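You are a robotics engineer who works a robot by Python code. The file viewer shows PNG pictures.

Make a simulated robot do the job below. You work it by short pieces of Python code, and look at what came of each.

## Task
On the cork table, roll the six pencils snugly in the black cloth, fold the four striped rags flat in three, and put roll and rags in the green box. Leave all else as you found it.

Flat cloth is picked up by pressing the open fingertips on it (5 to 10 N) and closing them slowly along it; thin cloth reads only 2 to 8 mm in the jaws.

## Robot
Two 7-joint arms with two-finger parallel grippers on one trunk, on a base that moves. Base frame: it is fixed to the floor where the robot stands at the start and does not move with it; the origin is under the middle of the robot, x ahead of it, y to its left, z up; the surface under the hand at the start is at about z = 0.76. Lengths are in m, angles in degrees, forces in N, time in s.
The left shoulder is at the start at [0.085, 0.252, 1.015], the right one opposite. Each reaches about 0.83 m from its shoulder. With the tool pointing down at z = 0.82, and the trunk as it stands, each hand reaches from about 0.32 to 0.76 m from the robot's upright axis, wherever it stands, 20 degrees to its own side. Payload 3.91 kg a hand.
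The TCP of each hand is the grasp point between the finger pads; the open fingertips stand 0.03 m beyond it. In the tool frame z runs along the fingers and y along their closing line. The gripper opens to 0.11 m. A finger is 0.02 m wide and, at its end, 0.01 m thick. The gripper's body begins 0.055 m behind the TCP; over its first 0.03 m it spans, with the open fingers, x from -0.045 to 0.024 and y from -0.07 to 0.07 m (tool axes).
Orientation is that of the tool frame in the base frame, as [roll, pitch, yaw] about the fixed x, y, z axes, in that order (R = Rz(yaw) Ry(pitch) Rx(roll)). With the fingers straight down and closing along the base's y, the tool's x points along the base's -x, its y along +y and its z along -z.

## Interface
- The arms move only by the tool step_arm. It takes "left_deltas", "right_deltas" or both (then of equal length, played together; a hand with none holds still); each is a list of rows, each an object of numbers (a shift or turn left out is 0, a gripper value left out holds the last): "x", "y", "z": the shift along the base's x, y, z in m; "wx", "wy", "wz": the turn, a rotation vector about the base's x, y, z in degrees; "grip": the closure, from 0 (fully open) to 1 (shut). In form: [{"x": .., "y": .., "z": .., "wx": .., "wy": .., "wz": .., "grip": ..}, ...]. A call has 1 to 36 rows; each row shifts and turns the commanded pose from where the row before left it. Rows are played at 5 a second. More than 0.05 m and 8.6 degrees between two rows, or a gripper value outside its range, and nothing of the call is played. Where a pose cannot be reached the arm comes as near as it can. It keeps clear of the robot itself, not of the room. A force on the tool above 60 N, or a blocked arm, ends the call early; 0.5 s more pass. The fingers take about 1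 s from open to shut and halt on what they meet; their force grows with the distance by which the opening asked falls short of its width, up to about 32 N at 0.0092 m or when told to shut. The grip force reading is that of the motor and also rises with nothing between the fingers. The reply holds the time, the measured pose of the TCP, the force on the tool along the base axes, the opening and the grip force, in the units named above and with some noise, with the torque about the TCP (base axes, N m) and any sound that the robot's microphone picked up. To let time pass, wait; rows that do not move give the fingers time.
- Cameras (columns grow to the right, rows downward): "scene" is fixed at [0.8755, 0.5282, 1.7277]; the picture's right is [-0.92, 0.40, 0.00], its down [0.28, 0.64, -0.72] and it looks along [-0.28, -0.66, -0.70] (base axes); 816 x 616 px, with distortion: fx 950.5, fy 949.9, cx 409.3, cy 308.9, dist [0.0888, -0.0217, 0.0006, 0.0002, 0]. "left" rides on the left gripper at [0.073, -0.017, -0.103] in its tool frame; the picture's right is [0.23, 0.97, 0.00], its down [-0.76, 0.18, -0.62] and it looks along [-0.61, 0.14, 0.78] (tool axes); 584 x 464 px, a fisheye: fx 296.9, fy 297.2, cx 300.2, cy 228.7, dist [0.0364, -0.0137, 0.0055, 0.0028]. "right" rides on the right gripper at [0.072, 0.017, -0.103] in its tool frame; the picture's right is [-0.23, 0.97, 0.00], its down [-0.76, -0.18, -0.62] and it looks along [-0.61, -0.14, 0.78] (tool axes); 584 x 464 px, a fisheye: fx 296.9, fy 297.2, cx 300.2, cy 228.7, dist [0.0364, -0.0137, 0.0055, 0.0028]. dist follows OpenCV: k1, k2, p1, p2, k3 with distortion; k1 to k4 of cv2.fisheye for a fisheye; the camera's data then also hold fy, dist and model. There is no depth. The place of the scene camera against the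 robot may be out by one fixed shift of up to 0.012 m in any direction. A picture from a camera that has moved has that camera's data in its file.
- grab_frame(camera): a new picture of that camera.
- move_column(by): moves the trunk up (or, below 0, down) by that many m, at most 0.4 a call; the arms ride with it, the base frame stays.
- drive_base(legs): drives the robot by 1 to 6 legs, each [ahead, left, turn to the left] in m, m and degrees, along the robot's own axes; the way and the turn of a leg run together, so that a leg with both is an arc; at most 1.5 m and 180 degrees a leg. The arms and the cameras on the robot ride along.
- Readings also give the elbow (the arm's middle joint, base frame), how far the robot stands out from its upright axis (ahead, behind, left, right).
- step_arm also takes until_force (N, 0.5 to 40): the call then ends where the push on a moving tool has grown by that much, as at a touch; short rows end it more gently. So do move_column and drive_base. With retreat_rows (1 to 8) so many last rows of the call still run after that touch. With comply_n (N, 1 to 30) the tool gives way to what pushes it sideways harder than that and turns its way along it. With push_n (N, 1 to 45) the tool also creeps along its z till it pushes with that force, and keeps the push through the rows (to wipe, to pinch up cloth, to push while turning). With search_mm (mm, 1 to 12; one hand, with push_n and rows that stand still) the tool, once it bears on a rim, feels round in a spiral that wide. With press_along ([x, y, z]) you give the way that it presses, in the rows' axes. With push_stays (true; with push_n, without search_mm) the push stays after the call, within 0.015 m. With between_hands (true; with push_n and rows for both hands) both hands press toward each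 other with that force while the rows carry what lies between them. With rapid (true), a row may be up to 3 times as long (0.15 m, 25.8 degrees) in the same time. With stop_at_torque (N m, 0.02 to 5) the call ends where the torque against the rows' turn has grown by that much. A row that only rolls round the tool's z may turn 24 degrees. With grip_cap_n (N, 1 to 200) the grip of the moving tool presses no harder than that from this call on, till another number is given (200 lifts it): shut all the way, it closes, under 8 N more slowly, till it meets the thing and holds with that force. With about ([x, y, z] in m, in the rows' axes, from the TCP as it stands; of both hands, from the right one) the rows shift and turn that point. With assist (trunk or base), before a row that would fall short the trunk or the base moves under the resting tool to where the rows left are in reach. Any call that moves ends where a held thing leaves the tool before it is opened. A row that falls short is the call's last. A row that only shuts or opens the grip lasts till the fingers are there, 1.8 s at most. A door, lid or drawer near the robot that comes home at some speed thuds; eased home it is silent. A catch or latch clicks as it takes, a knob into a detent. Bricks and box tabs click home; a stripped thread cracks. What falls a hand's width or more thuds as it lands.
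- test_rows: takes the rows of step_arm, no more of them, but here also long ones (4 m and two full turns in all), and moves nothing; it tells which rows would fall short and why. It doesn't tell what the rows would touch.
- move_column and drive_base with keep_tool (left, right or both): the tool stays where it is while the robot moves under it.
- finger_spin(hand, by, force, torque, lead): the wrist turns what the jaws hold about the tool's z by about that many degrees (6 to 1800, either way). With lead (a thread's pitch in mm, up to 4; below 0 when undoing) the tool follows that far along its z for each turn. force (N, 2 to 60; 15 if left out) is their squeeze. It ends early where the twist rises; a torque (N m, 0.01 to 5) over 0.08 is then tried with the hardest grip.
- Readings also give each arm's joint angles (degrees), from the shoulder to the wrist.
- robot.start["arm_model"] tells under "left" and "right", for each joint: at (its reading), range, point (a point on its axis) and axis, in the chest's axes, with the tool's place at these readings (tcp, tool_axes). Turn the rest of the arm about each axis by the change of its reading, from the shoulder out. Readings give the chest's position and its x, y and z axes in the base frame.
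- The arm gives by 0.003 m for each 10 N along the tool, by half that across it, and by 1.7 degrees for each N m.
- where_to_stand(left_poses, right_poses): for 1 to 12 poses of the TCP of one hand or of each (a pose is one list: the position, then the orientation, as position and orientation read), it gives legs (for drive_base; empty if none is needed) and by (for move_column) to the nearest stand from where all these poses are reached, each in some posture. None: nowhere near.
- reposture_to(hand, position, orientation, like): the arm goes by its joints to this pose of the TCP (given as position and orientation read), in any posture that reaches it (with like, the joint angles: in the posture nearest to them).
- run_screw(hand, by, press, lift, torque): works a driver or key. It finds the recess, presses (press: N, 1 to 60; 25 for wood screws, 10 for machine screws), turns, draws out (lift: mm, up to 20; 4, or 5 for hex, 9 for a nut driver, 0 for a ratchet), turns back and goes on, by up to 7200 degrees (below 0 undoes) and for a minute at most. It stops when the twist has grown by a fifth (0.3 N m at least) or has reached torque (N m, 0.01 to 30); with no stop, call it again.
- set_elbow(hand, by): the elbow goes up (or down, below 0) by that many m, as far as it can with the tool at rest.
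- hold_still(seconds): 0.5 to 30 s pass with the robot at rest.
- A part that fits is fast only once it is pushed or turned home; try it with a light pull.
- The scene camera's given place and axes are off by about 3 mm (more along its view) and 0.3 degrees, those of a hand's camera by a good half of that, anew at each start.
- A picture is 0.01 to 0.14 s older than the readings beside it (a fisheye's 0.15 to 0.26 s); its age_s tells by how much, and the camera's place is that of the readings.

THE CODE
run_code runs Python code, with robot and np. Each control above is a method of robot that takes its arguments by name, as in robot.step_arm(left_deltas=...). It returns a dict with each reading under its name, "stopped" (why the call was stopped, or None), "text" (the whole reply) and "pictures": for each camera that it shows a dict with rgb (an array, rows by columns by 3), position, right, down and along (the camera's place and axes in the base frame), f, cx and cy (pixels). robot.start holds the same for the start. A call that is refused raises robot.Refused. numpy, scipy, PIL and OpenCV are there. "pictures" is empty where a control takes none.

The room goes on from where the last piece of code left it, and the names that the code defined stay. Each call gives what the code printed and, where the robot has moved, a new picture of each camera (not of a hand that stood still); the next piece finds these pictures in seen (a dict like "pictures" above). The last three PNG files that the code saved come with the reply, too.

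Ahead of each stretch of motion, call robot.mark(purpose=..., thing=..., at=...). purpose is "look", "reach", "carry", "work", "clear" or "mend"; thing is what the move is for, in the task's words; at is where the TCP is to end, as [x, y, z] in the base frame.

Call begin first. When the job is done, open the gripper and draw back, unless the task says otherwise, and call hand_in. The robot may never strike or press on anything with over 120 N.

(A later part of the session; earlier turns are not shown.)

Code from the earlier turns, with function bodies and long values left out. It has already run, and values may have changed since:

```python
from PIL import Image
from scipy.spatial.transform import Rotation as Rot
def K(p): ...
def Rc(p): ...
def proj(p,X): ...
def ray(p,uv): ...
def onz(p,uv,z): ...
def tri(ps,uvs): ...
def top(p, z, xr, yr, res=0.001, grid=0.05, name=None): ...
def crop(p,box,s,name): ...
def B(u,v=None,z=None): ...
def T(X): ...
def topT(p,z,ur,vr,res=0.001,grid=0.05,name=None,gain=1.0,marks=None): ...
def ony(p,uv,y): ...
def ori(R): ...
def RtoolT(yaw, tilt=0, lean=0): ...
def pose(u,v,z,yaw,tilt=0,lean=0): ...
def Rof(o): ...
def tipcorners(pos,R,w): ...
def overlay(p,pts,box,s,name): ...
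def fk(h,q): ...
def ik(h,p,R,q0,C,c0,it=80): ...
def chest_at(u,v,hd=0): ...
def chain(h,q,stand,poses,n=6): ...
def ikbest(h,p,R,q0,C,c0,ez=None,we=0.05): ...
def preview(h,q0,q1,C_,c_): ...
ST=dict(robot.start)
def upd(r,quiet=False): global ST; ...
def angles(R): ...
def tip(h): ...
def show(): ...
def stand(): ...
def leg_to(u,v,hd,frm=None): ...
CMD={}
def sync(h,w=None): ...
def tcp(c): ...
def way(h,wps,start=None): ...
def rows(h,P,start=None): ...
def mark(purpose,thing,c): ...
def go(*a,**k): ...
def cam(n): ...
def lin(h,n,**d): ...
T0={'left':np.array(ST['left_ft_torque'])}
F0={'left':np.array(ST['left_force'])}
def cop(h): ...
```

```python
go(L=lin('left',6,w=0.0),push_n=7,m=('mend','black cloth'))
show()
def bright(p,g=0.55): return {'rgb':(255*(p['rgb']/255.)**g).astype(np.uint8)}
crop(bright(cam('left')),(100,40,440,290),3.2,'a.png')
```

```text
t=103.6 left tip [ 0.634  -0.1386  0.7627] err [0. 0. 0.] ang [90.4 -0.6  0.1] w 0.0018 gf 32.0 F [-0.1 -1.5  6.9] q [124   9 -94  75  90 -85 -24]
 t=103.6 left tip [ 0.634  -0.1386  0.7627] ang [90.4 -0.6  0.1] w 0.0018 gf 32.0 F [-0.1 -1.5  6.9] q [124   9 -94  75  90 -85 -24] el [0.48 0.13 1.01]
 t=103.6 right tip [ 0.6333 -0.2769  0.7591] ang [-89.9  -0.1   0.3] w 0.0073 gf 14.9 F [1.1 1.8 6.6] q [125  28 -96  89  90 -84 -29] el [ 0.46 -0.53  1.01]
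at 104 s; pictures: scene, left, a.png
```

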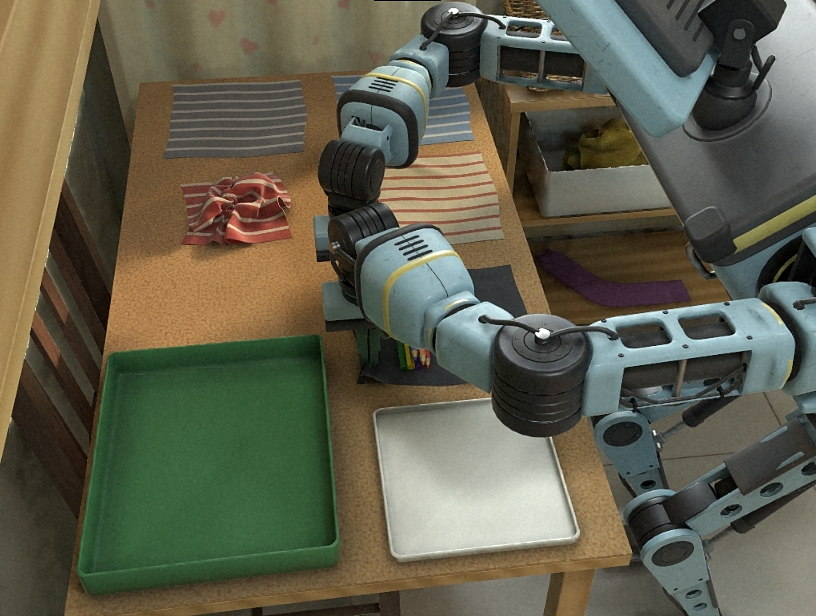

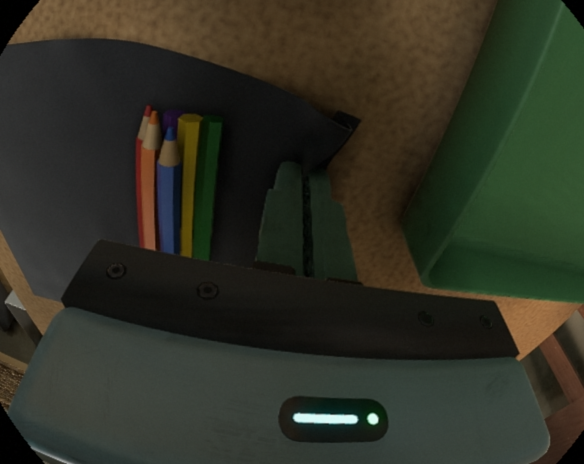

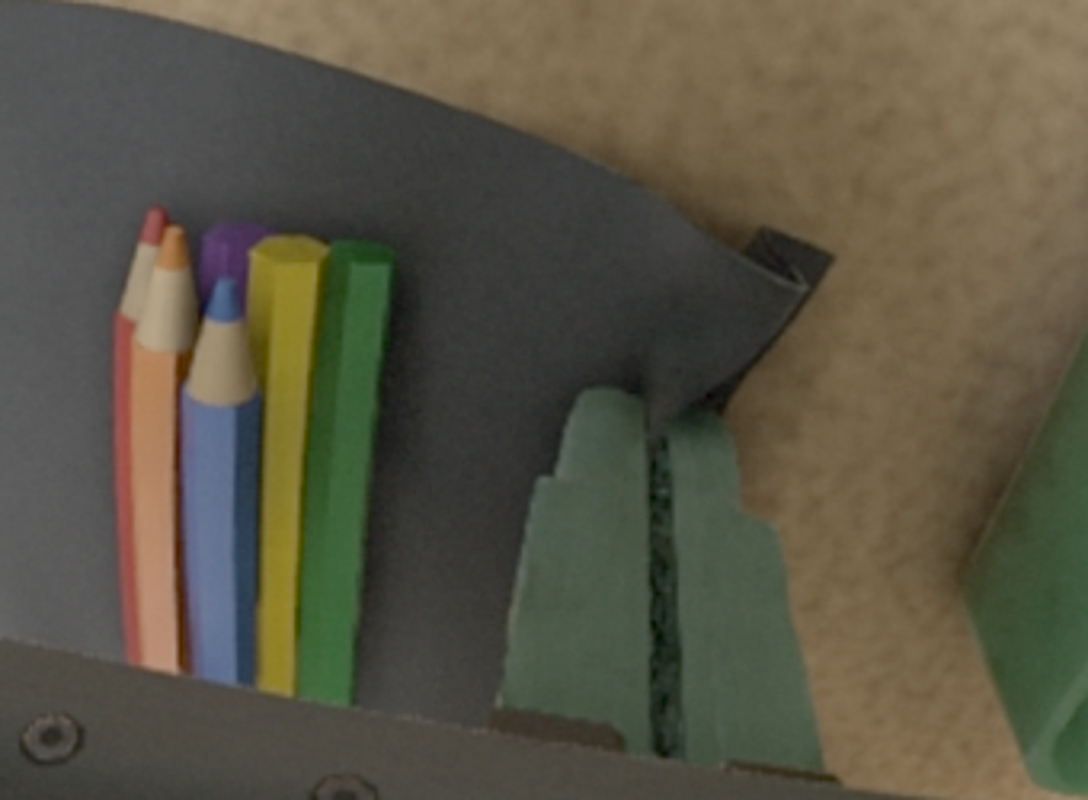

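```python
topT(cam('left'),0.772,(0.52,0.68),(-0.24,-0.06),0.00025,grid=0.01,name='t1.png',gain=1.6)
topT(cam('right'),0.768,(0.52,0.68),(-0.36,-0.18),0.00025,grid=0.01,name='t2.png',gain=1.6)
def rows(h,P,start=None):
    c0_=CMD[h] if start is None else start
    p0,R0=tcp(c0_); w0=c0_[6]; out=[]
    for i,c in enumerate(P):
        p,R=tcp(c); d=p-p0; r=Rot.from_matrix(R@R0.T).as_rotvec(degrees=True)
        row=dict(x=float(d[0]),y=float(d[1]),z=float(d[2]),wx=float(r[0]),wy=float(r[1]),wz=float(r[2]))
        if abs(c[6]-w0)>1e-6 or (i==0 and c[6]<1e-6): row['grip']=float(np.clip(1-c[6]/0.11,0,1)) if c[6]>1e-6 else 1.0
        out.append(row); p0,R0,w0=p,R,c[6]
    return out
print(CMD)
```

```text
{'left': array([ 0.63402023, -0.13863986,  0.76270169, 90.40002127, -0.59928725,  0.10418647,  0.        ]), 'right': array([  0.63343475,  -0.2769551 ,   0.75910046, -89.90000122,  -0.09947625,   0.30017407,   0.        ])}
at 104 s; pictures: t1.png, t2.png
```

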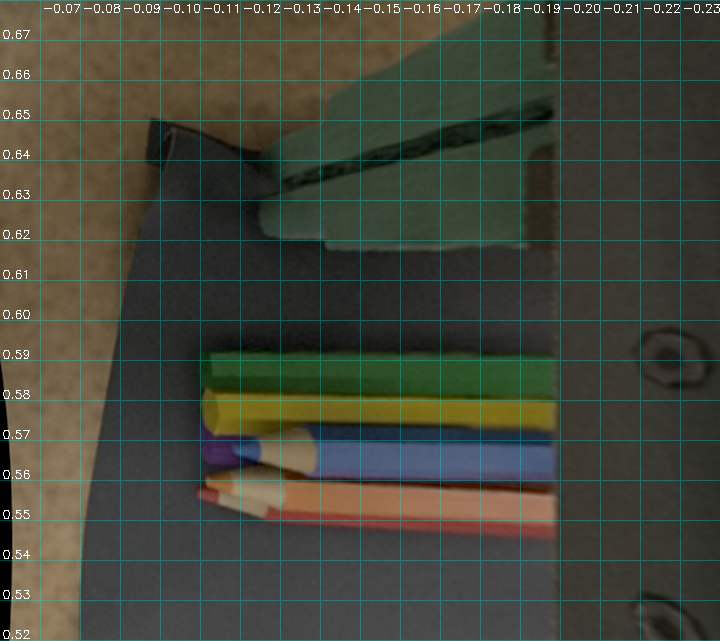

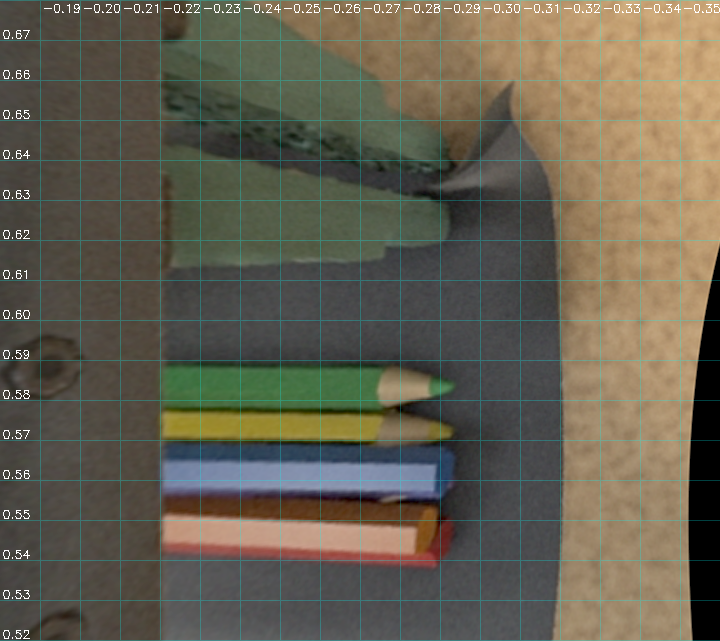

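```python
ZL,ZR=0.763,0.759
CMD['left'][2]-=0.0022; CMD['right'][2]-=0.0022
def both(wps,dur=0.0,vl=None,vr=None):
    L=[];R=[]
    for wp in wps:
        a=dict(wp);b=dict(wp)
        if 'h' in wp: a['z']=ZL+wp['h']; b['z']=ZR+wp['h']
        if 'u' in wp: b['u']=wp['u']+dur
        if 'tilt' in wp: a['tilt']=wp['tilt']-0.6; b['tilt']=wp['tilt']-0.1
        if vl is not None: a['v']=vl
        if vr is not None: b['v']=vr
        L.append(a);R.append(b)
    return dict(L=L,R=R)
W=both([dict(u=0.630,h=0.014,tilt=-5,n=3),dict(u=0.616,h=0.031,tilt=-18,n=3),dict(u=0.596,h=0.041,tilt=-32,n=3),dict(u=0.577,h=0.037,tilt=-45,n=3)],dur=-0.003)
go(**W,test=True)
go(**W,m=('work','black cloth'))
def pics(boxL=(100,20,440,290),boxR=(180,20,520,290),g=0.55):
    a=Image.fromarray(bright(cam('left'),g)['rgb']).crop(boxL); b=Image.fromarray(bright(cam('right'),g)['rgb']).crop(boxR)
    im=Image.new('RGB',(a.width+b.width,max(a.height,b.height))); im.paste(a,(0,0)); im.paste(b,(a.width,0))
    im.resize((int(im.width*2.3),int(im.height*2.3)),Image.BICUBIC).save('hands.png')
pics()
crop(bright(cam('scene')),(320,240,560,400),5,'s.png')
```

```text
every row is in reach
 t=106.5 left tip [ 0.5778 -0.1376  0.7986] err [ 0.8  1.  -1.4] ang [ 90.3 -45.6   0.3] w 0.0018 gf 31.7 F [-0.8 -0.1  0.2] q [ 131   13 -107  121   44  -90   23]
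 t=106.5 right tip [ 0.5731 -0.2773  0.794 ] err [-0.9 -0.3 -2. ] ang [-90.  -44.9   0.1] w 0.0018 gf 32.0 F [ 0.3 -0.2  0. ] q [ 126   38 -105  135   36  -89   14]
at 107 s; pictures: scene, right, left, hands.png, s.png
```

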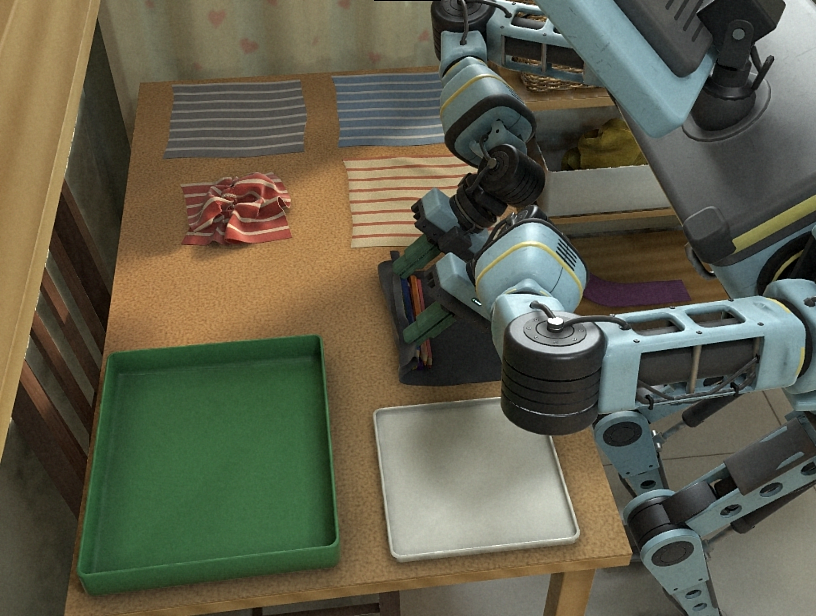

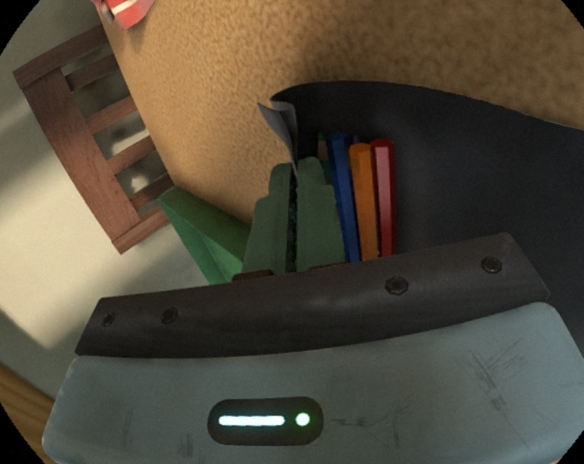

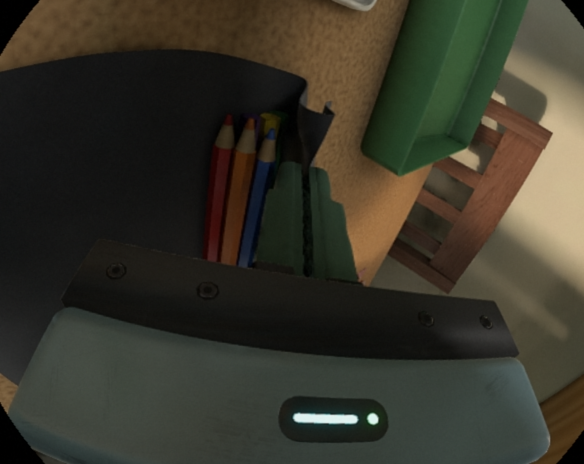

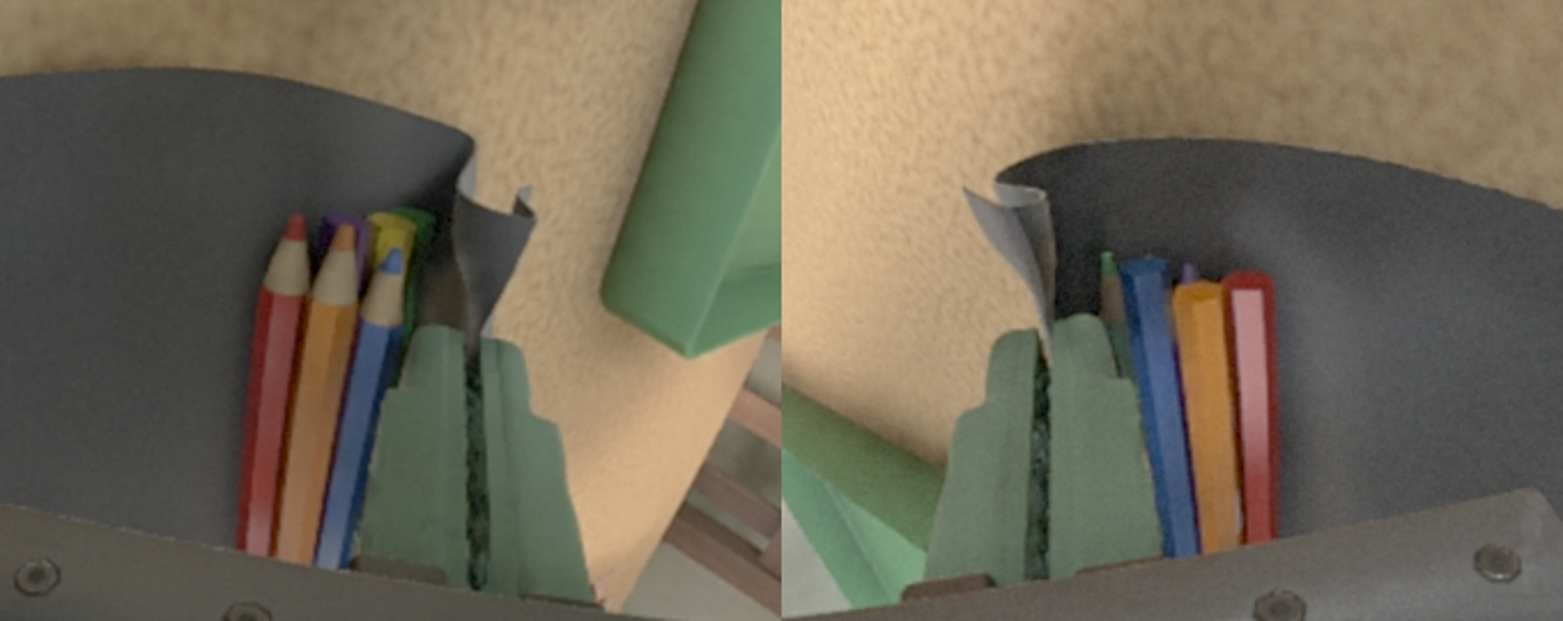

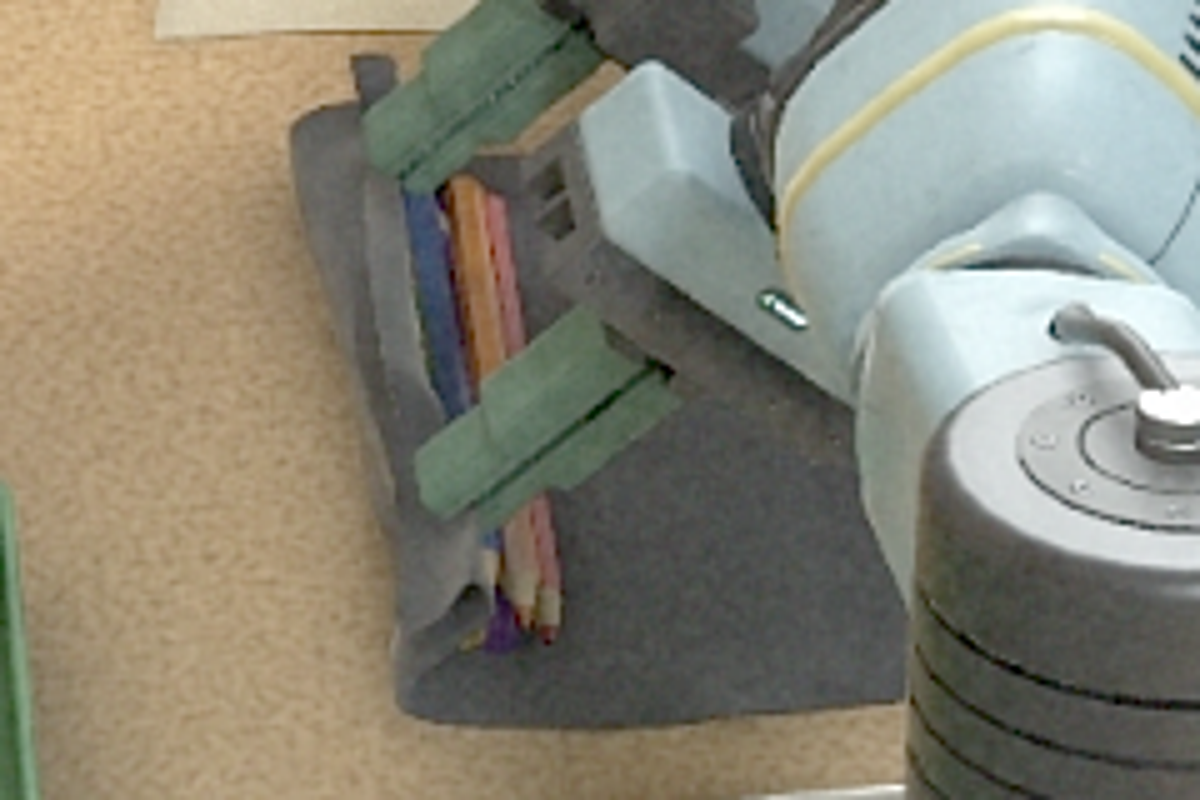

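```python
sync('left');sync('right')
W=both([dict(u=0.566,h=0.032,tilt=-50,n=2),dict(u=0.553,h=0.026,tilt=-50,n=3)],dur=-0.008)
go(**W,test=True)
go(**W,m=('work','black cloth'))
pics()
crop(bright(cam('scene')),(320,240,560,400),5,'s.png')
```

```text
every row is in reach
 t=108.2 left tip [ 0.5527 -0.1374  0.7888] err [-0.3  0.2 -0.2] ang [ 90.2 -50.4   0.3] w 0.0018 gf 32.6 F [-0.7 -0.8 -0.3] q [ 130   10 -110  126   38  -96   30]
 t=108.2 right tip [ 0.5449 -0.2776  0.7847] err [-0.1 -0.4 -0.3] ang [-90.  -50.3   0. ] w 0.0018 gf 31.6 F [ 0.2 -0.4  0.2] q [ 124   36 -110  141   26  -96   20]
at 108 s; pictures: scene, right, left, hands.png, s.png
```

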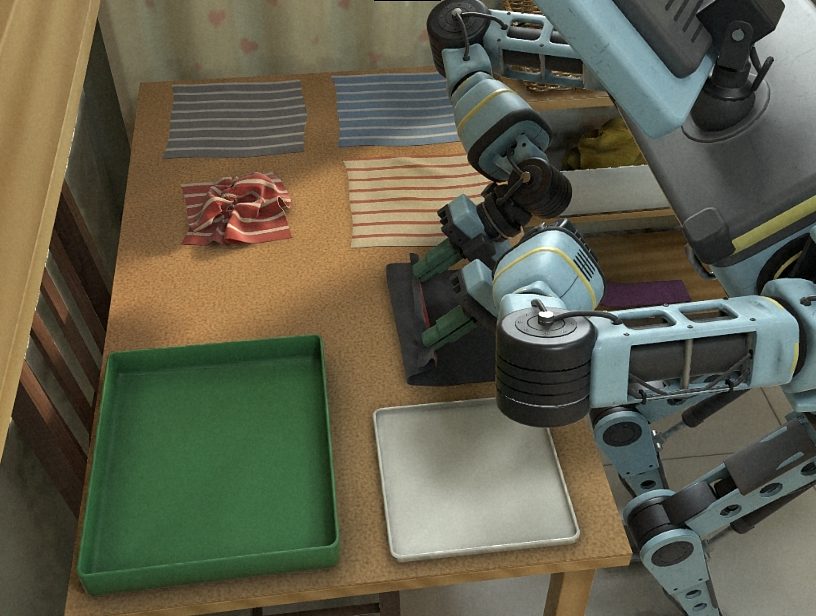

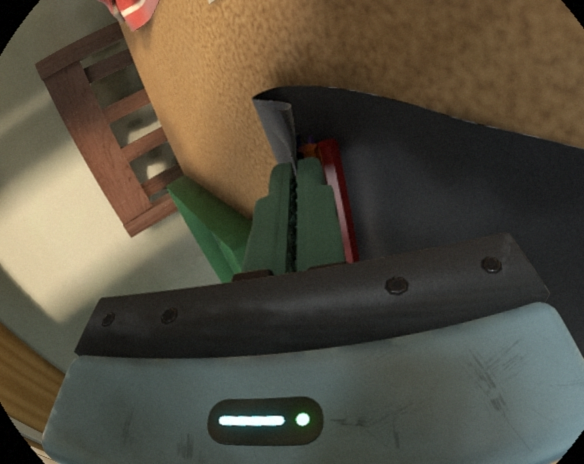

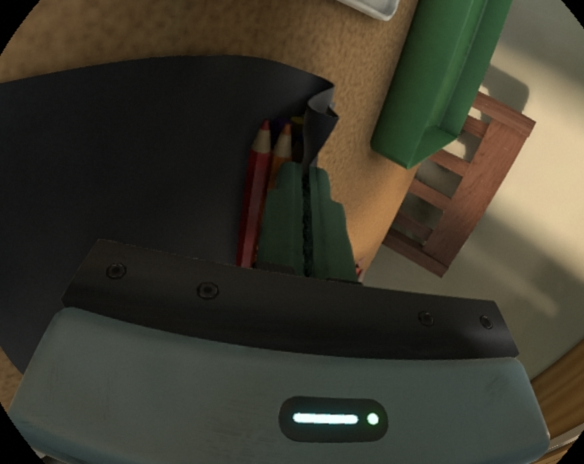

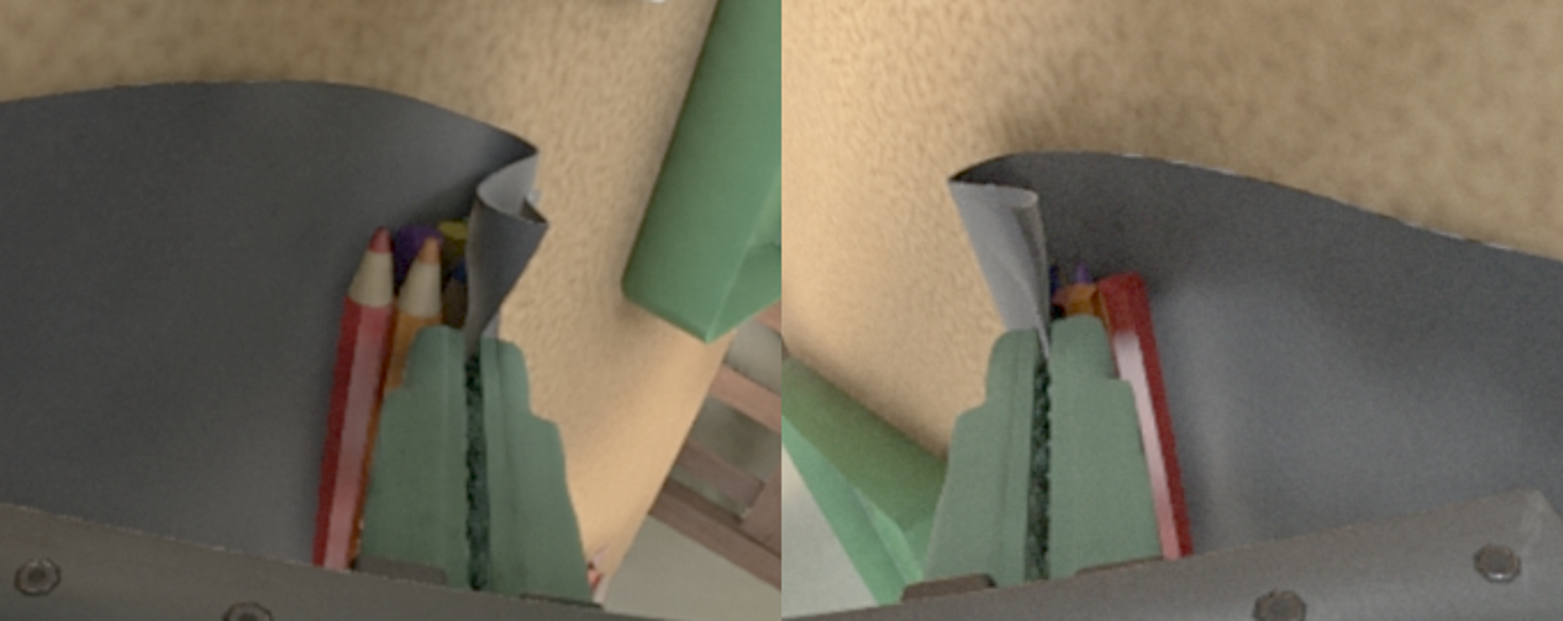

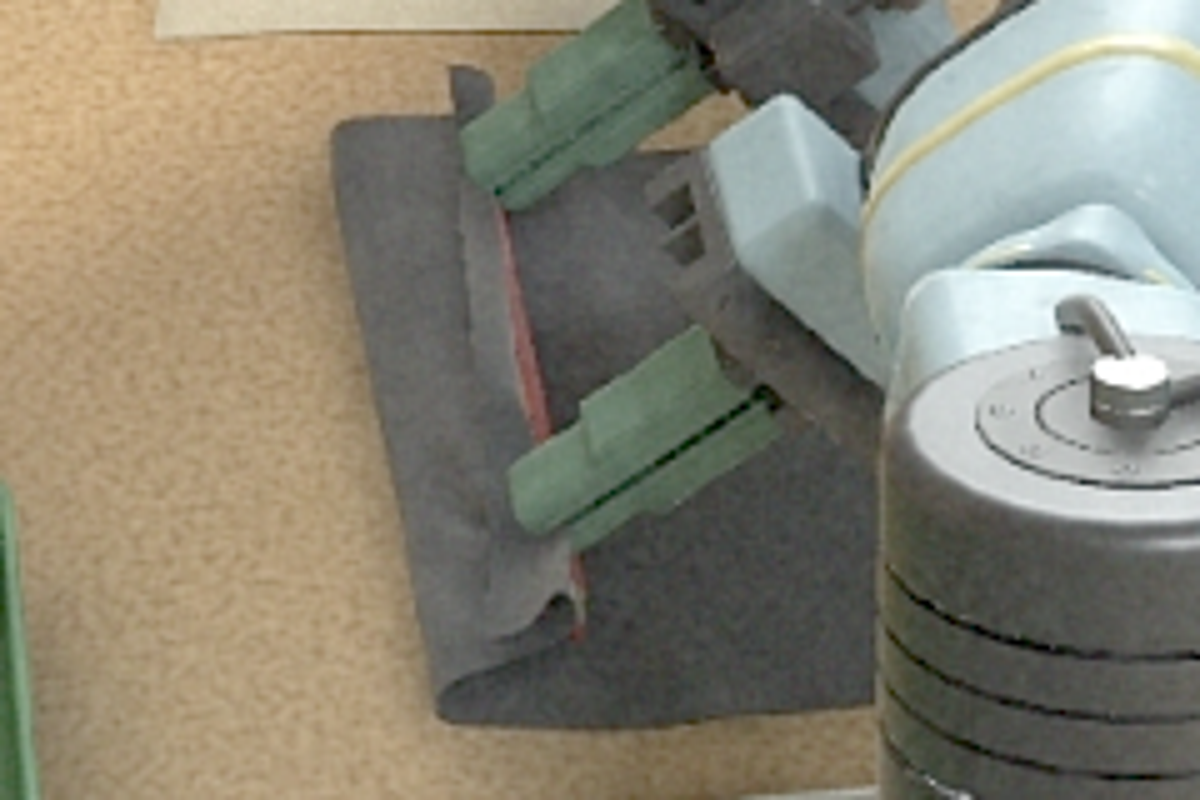

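```python
print(T(onz(cam('left'),[(265.5,120.5),(248,262)],ZL+0.005)).round(4), T(onz(cam('right'),[(328,142),(352,255)],ZR+0.005)).round(4))
W=both([dict(u=0.551,h=0.027,w=0.010,n=2),dict(u=0.538,h=0.022,tilt=-42,w=0.012,n=3),dict(u=0.522,h=0.014,tilt=-28,n=3),dict(u=0.512,h=0.028,tilt=-18,n=3)],dur=-0.008)
go(**W,test=True)
go(**W,m=('work','black cloth'))
pics()
crop(bright(cam('scene')),(320,240,560,400),5,'s.png')
```

```text
[[ 0.5416 -0.1113  0.768 ]
 [ 0.5472 -0.2118  0.768 ]] [[ 0.5419 -0.2901  0.764 ]
 [ 0.539  -0.2103  0.764 ]]
every row is in reach
 t=110.8 left tip [ 0.5122 -0.1373  0.7911] err [0.2 0.3 0.1] ang [ 90.5 -18.4   0.2] w 0.0130 gf 0.0 F [-0.4  0.1 -0.3] q [128  16 -96 118  72 -88  13]
 t=110.8 right tip [ 0.5039 -0.2774  0.7868] err [-0.1 -0.2 -0.2] ang [-90.2 -18.1  -0.3] w 0.0099 gf 0.2 F [ 0.1 -0.5  0. ] q [128  38 -97 133  70 -86   6]
at 111 s; pictures: scene, right, left, hands.png, s.png
```

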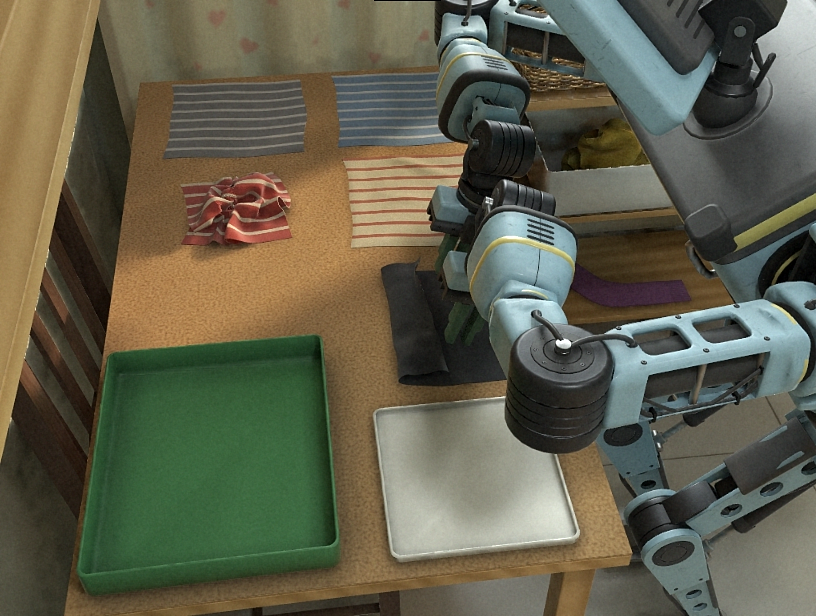

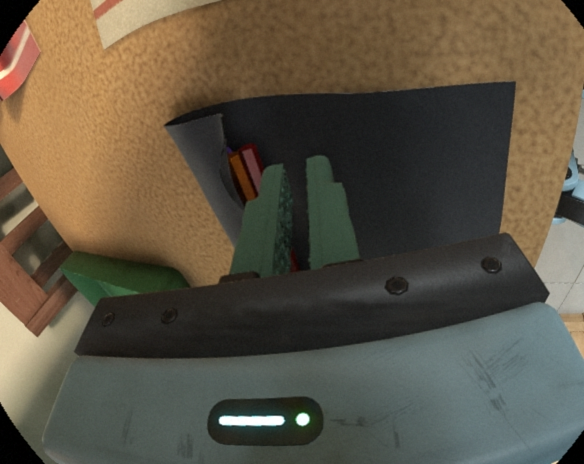

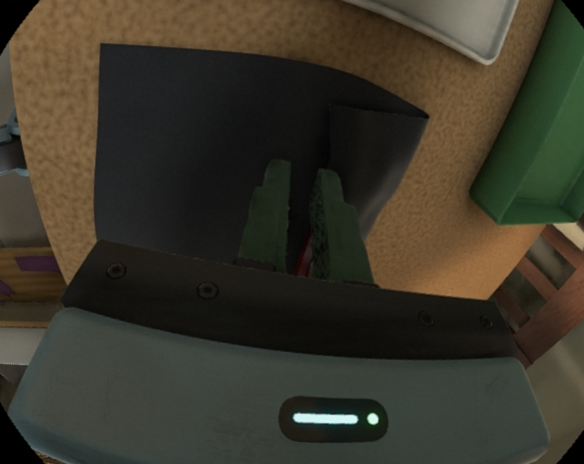

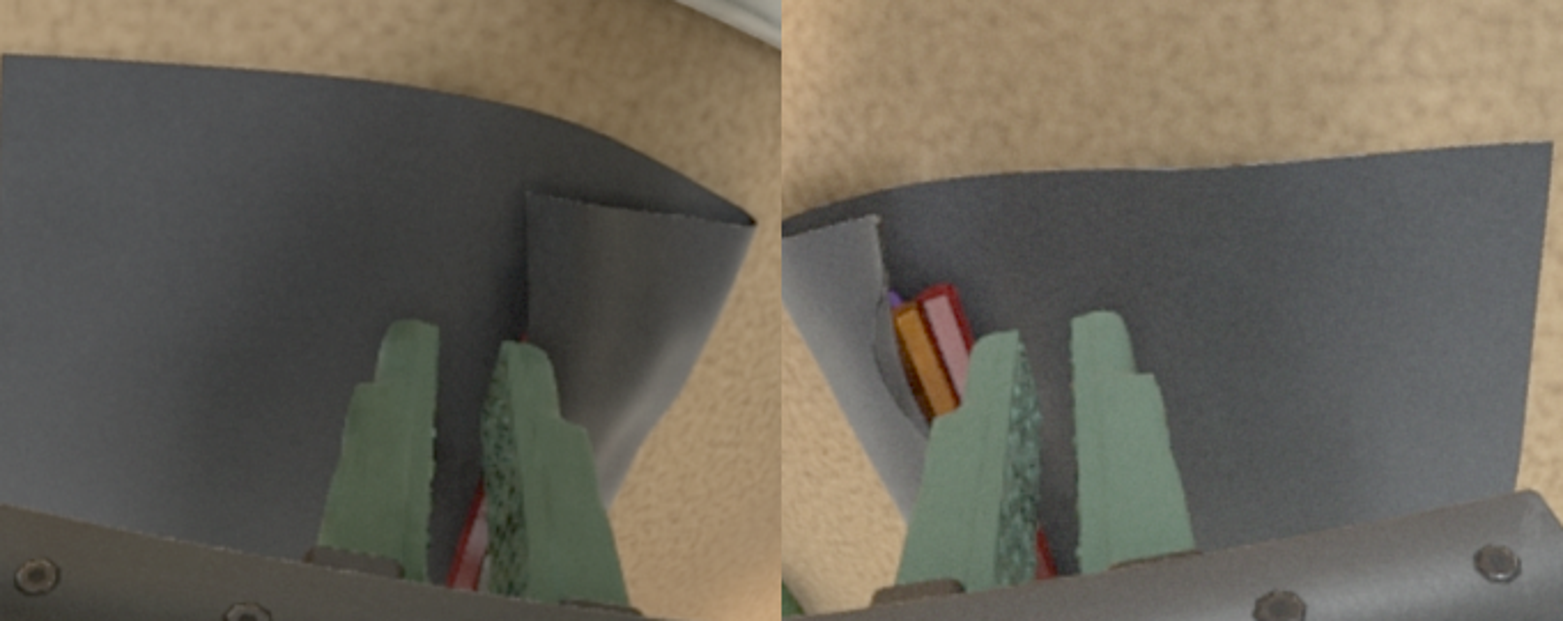

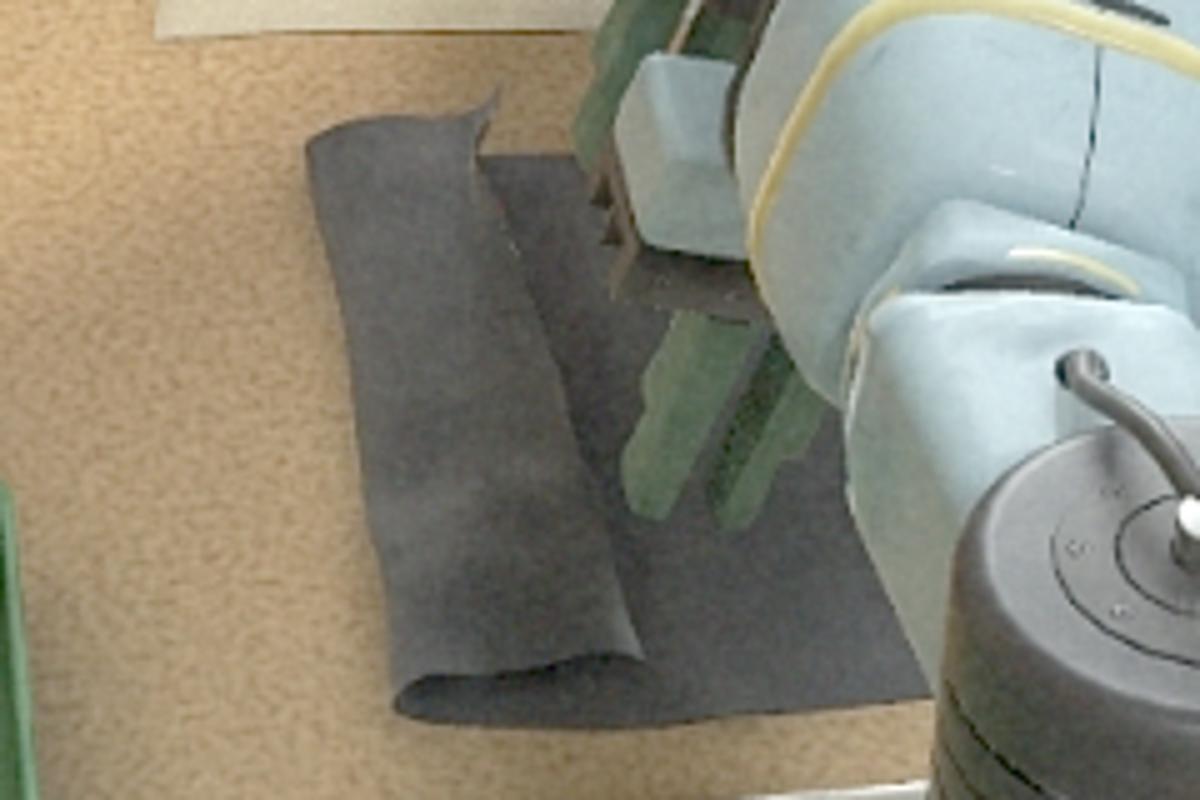

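```python
l=cam('left');r_=cam('right');s_=cam('scene')
# scene-camera correction from the held green pencil and the edges: shift by the offset seen against the hand cameras
print('L corner',[np.round(x,4) for x in (lambda a:(T(a[0]),a[1]))(tri([l,s_],[(329,103.5),(448.5,372)]))])
print('L bight',[np.round(x,4) for x in (lambda a:(T(a[0]),a[1]))(tri([l,s_],[(428.5,117),(399,380.5)]))])
print('R corner',[np.round(x,4) for x in (lambda a:(T(a[0]),a[1]))(tri([r_,s_],[(222,114),(419.5,258.5)]))])
print('R bight',[np.round(x,4) for x in (lambda a:(T(a[0]),a[1]))(tri([r_,s_],[(166,125),(381.5,269)]))])
print('red end',T(onz(r_,[(250,147)],ZR+0.007)).round(4),'orange end',T(onz(r_,[(234,155)],ZR+0.015)).round(4),'red mid',T(onz(l,[(303,265)],ZL+0.005)).round(4))
print('tail corners',T(onz(l,[(100.5,43)],ZL)).round(4),T(onz(r_,[(515,82)],ZR)).round(4))
topT(s_,0.772,(0.36,0.66),(-0.36,-0.04),0.0004,grid=0.02,name='t1.png',gain=1.8)
crop(bright(r_,0.5),(150,90,300,270),7,'a.png')
```

```text
L corner [array([ 0.5303, -0.103 ,  0.7643]), array([0.0016, 0.0016])]
L bight [array([ 0.6001, -0.0949,  0.7682]), array([0.0001, 0.0001])]
R corner [array([ 0.5397, -0.318 ,  0.7838]), array([0.0015, 0.0015])]
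R bight [array([ 0.5971, -0.3166,  0.7697]), array([0.0023, 0.0023])]
red end [[ 0.5402 -0.2896  0.766 ]] orange end [[ 0.5474 -0.2892  0.774 ]] red mid [[ 0.5449 -0.2279  0.768 ]]
tail corners [[ 0.4097 -0.0813  0.763 ]] [[ 0.3953 -0.3143  0.759 ]]
at 111 s; pictures: t1.png, a.png
```

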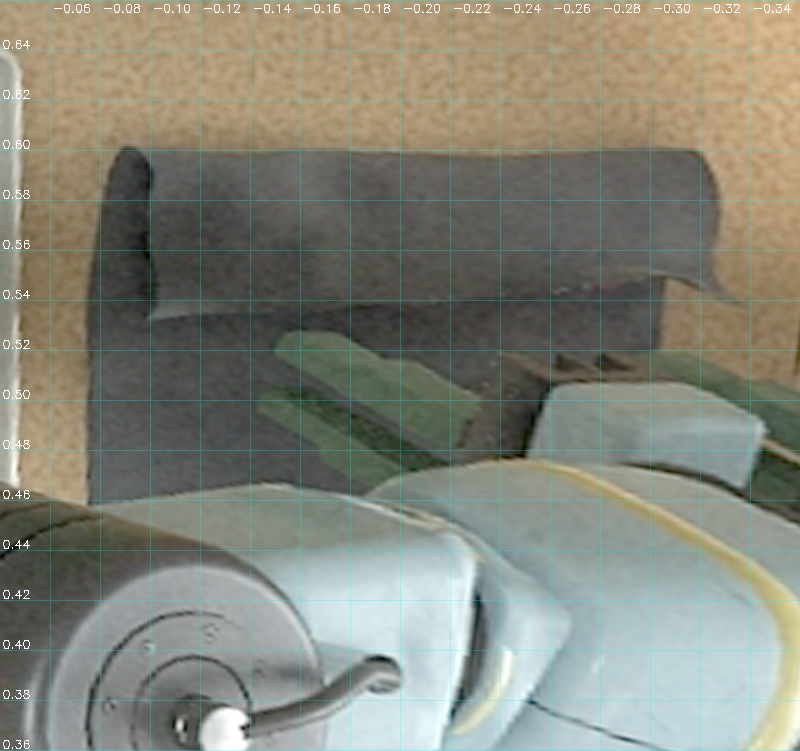

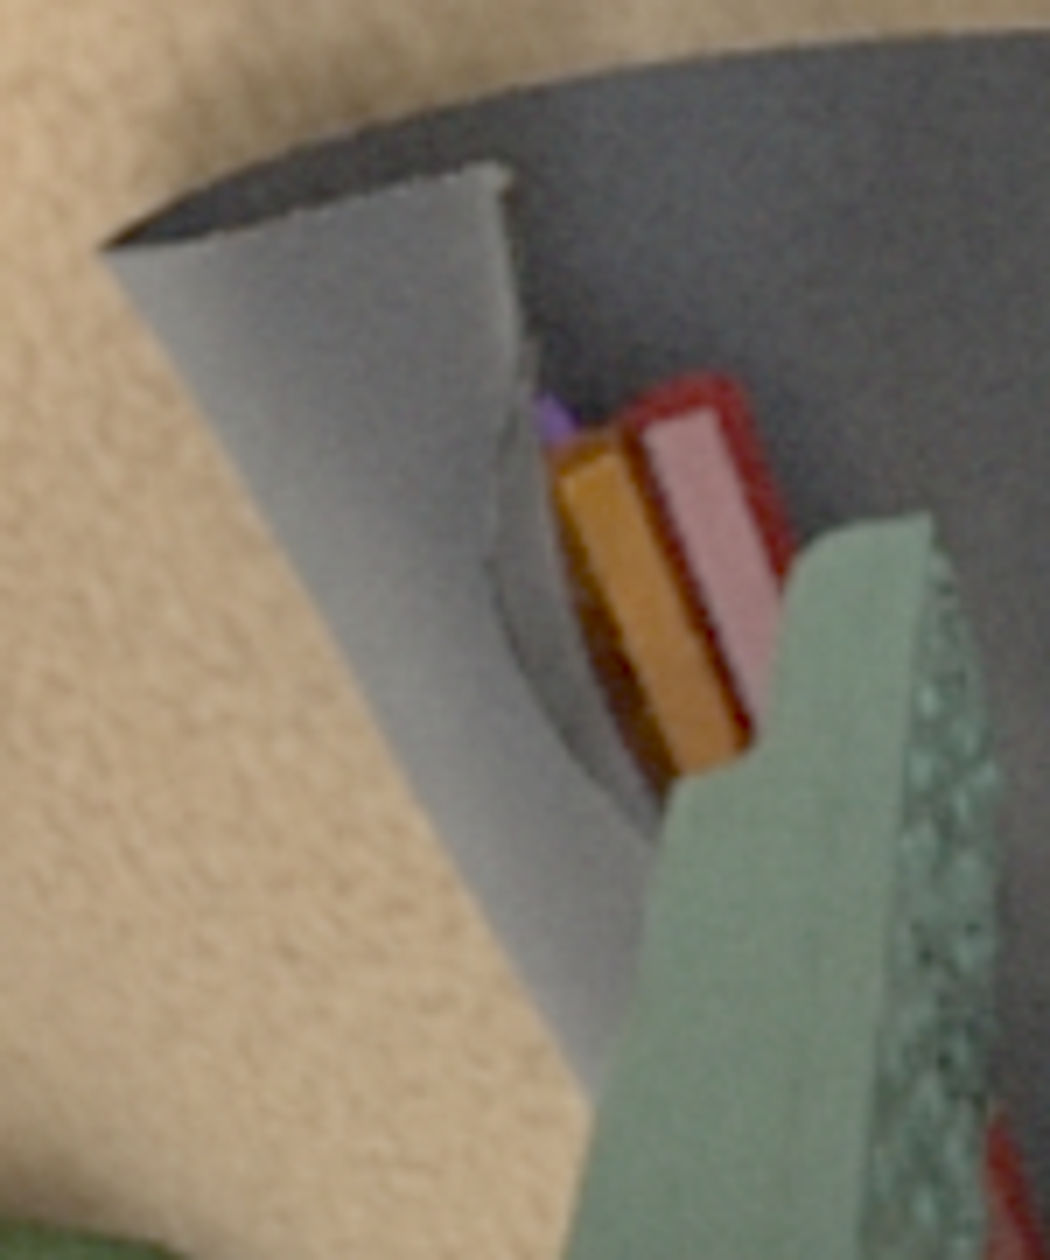

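```python
def edges(fu,fh,bu,bh,**k):
    # inner tip edges of the front (near) and back (far) finger -> waypoint
    return dict(u=(fu+bu)/2,h=(fh+bh)/2,w=float(np.hypot(bu-fu,fh-bh)),tilt=float(np.degrees(np.arctan2(fh-bh,bu-fu))),**k)
sync('left');sync('right')
VL,VR=-0.143,-0.259
W=both([dict(u=0.53,h=0.055,tilt=-5,w=0.05,n=3),edges(0.530,0.060,0.610,0.042,n=4),edges(0.529,0.034,0.609,0.005,n=4),edges(0.528,0.029,0.586,0.005,n=5)],dur=-0.003,vl=VL,vr=VR)
for w in W['L']: w.update(yaw=90,lean=0)
for w in W['R']: w.update(yaw=-90,lean=0)
go(**W,test=True)
```

```text
every row is in reach
at 111 s; pictures: scene
```

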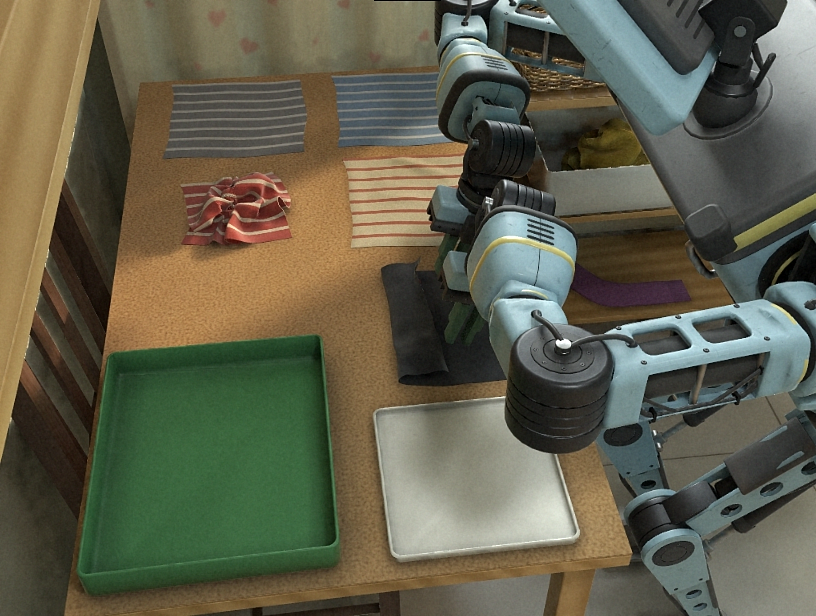

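```python
go(**W,m=('work','black cloth roll'))
pics(boxL=(140,50,440,290),boxR=(160,50,460,290))
crop(bright(cam('scene')),(320,240,560,400),5,'s.png')
```

```text
t=114.5 left tip [ 0.5563 -0.1425  0.7801] err [-0.7  0.5  0.1] ang [89.7 21.6  0.4] w 0.0632 gf 0.1 F [-0.1  0.2 -0.1] q [121   8 -89  73 105 -99 -24]
 t=114.5 right tip [ 0.5543 -0.2588  0.7763] err [0.3 0.2 0.3] ang [-90.1  22.2   0.1] w 0.0624 gf 0.2 F [ 0.1  0.2 -0.1] q [122  25 -92  86 107 -97 -28]
at 115 s; pictures: scene, right, left, hands.png, s.png
```

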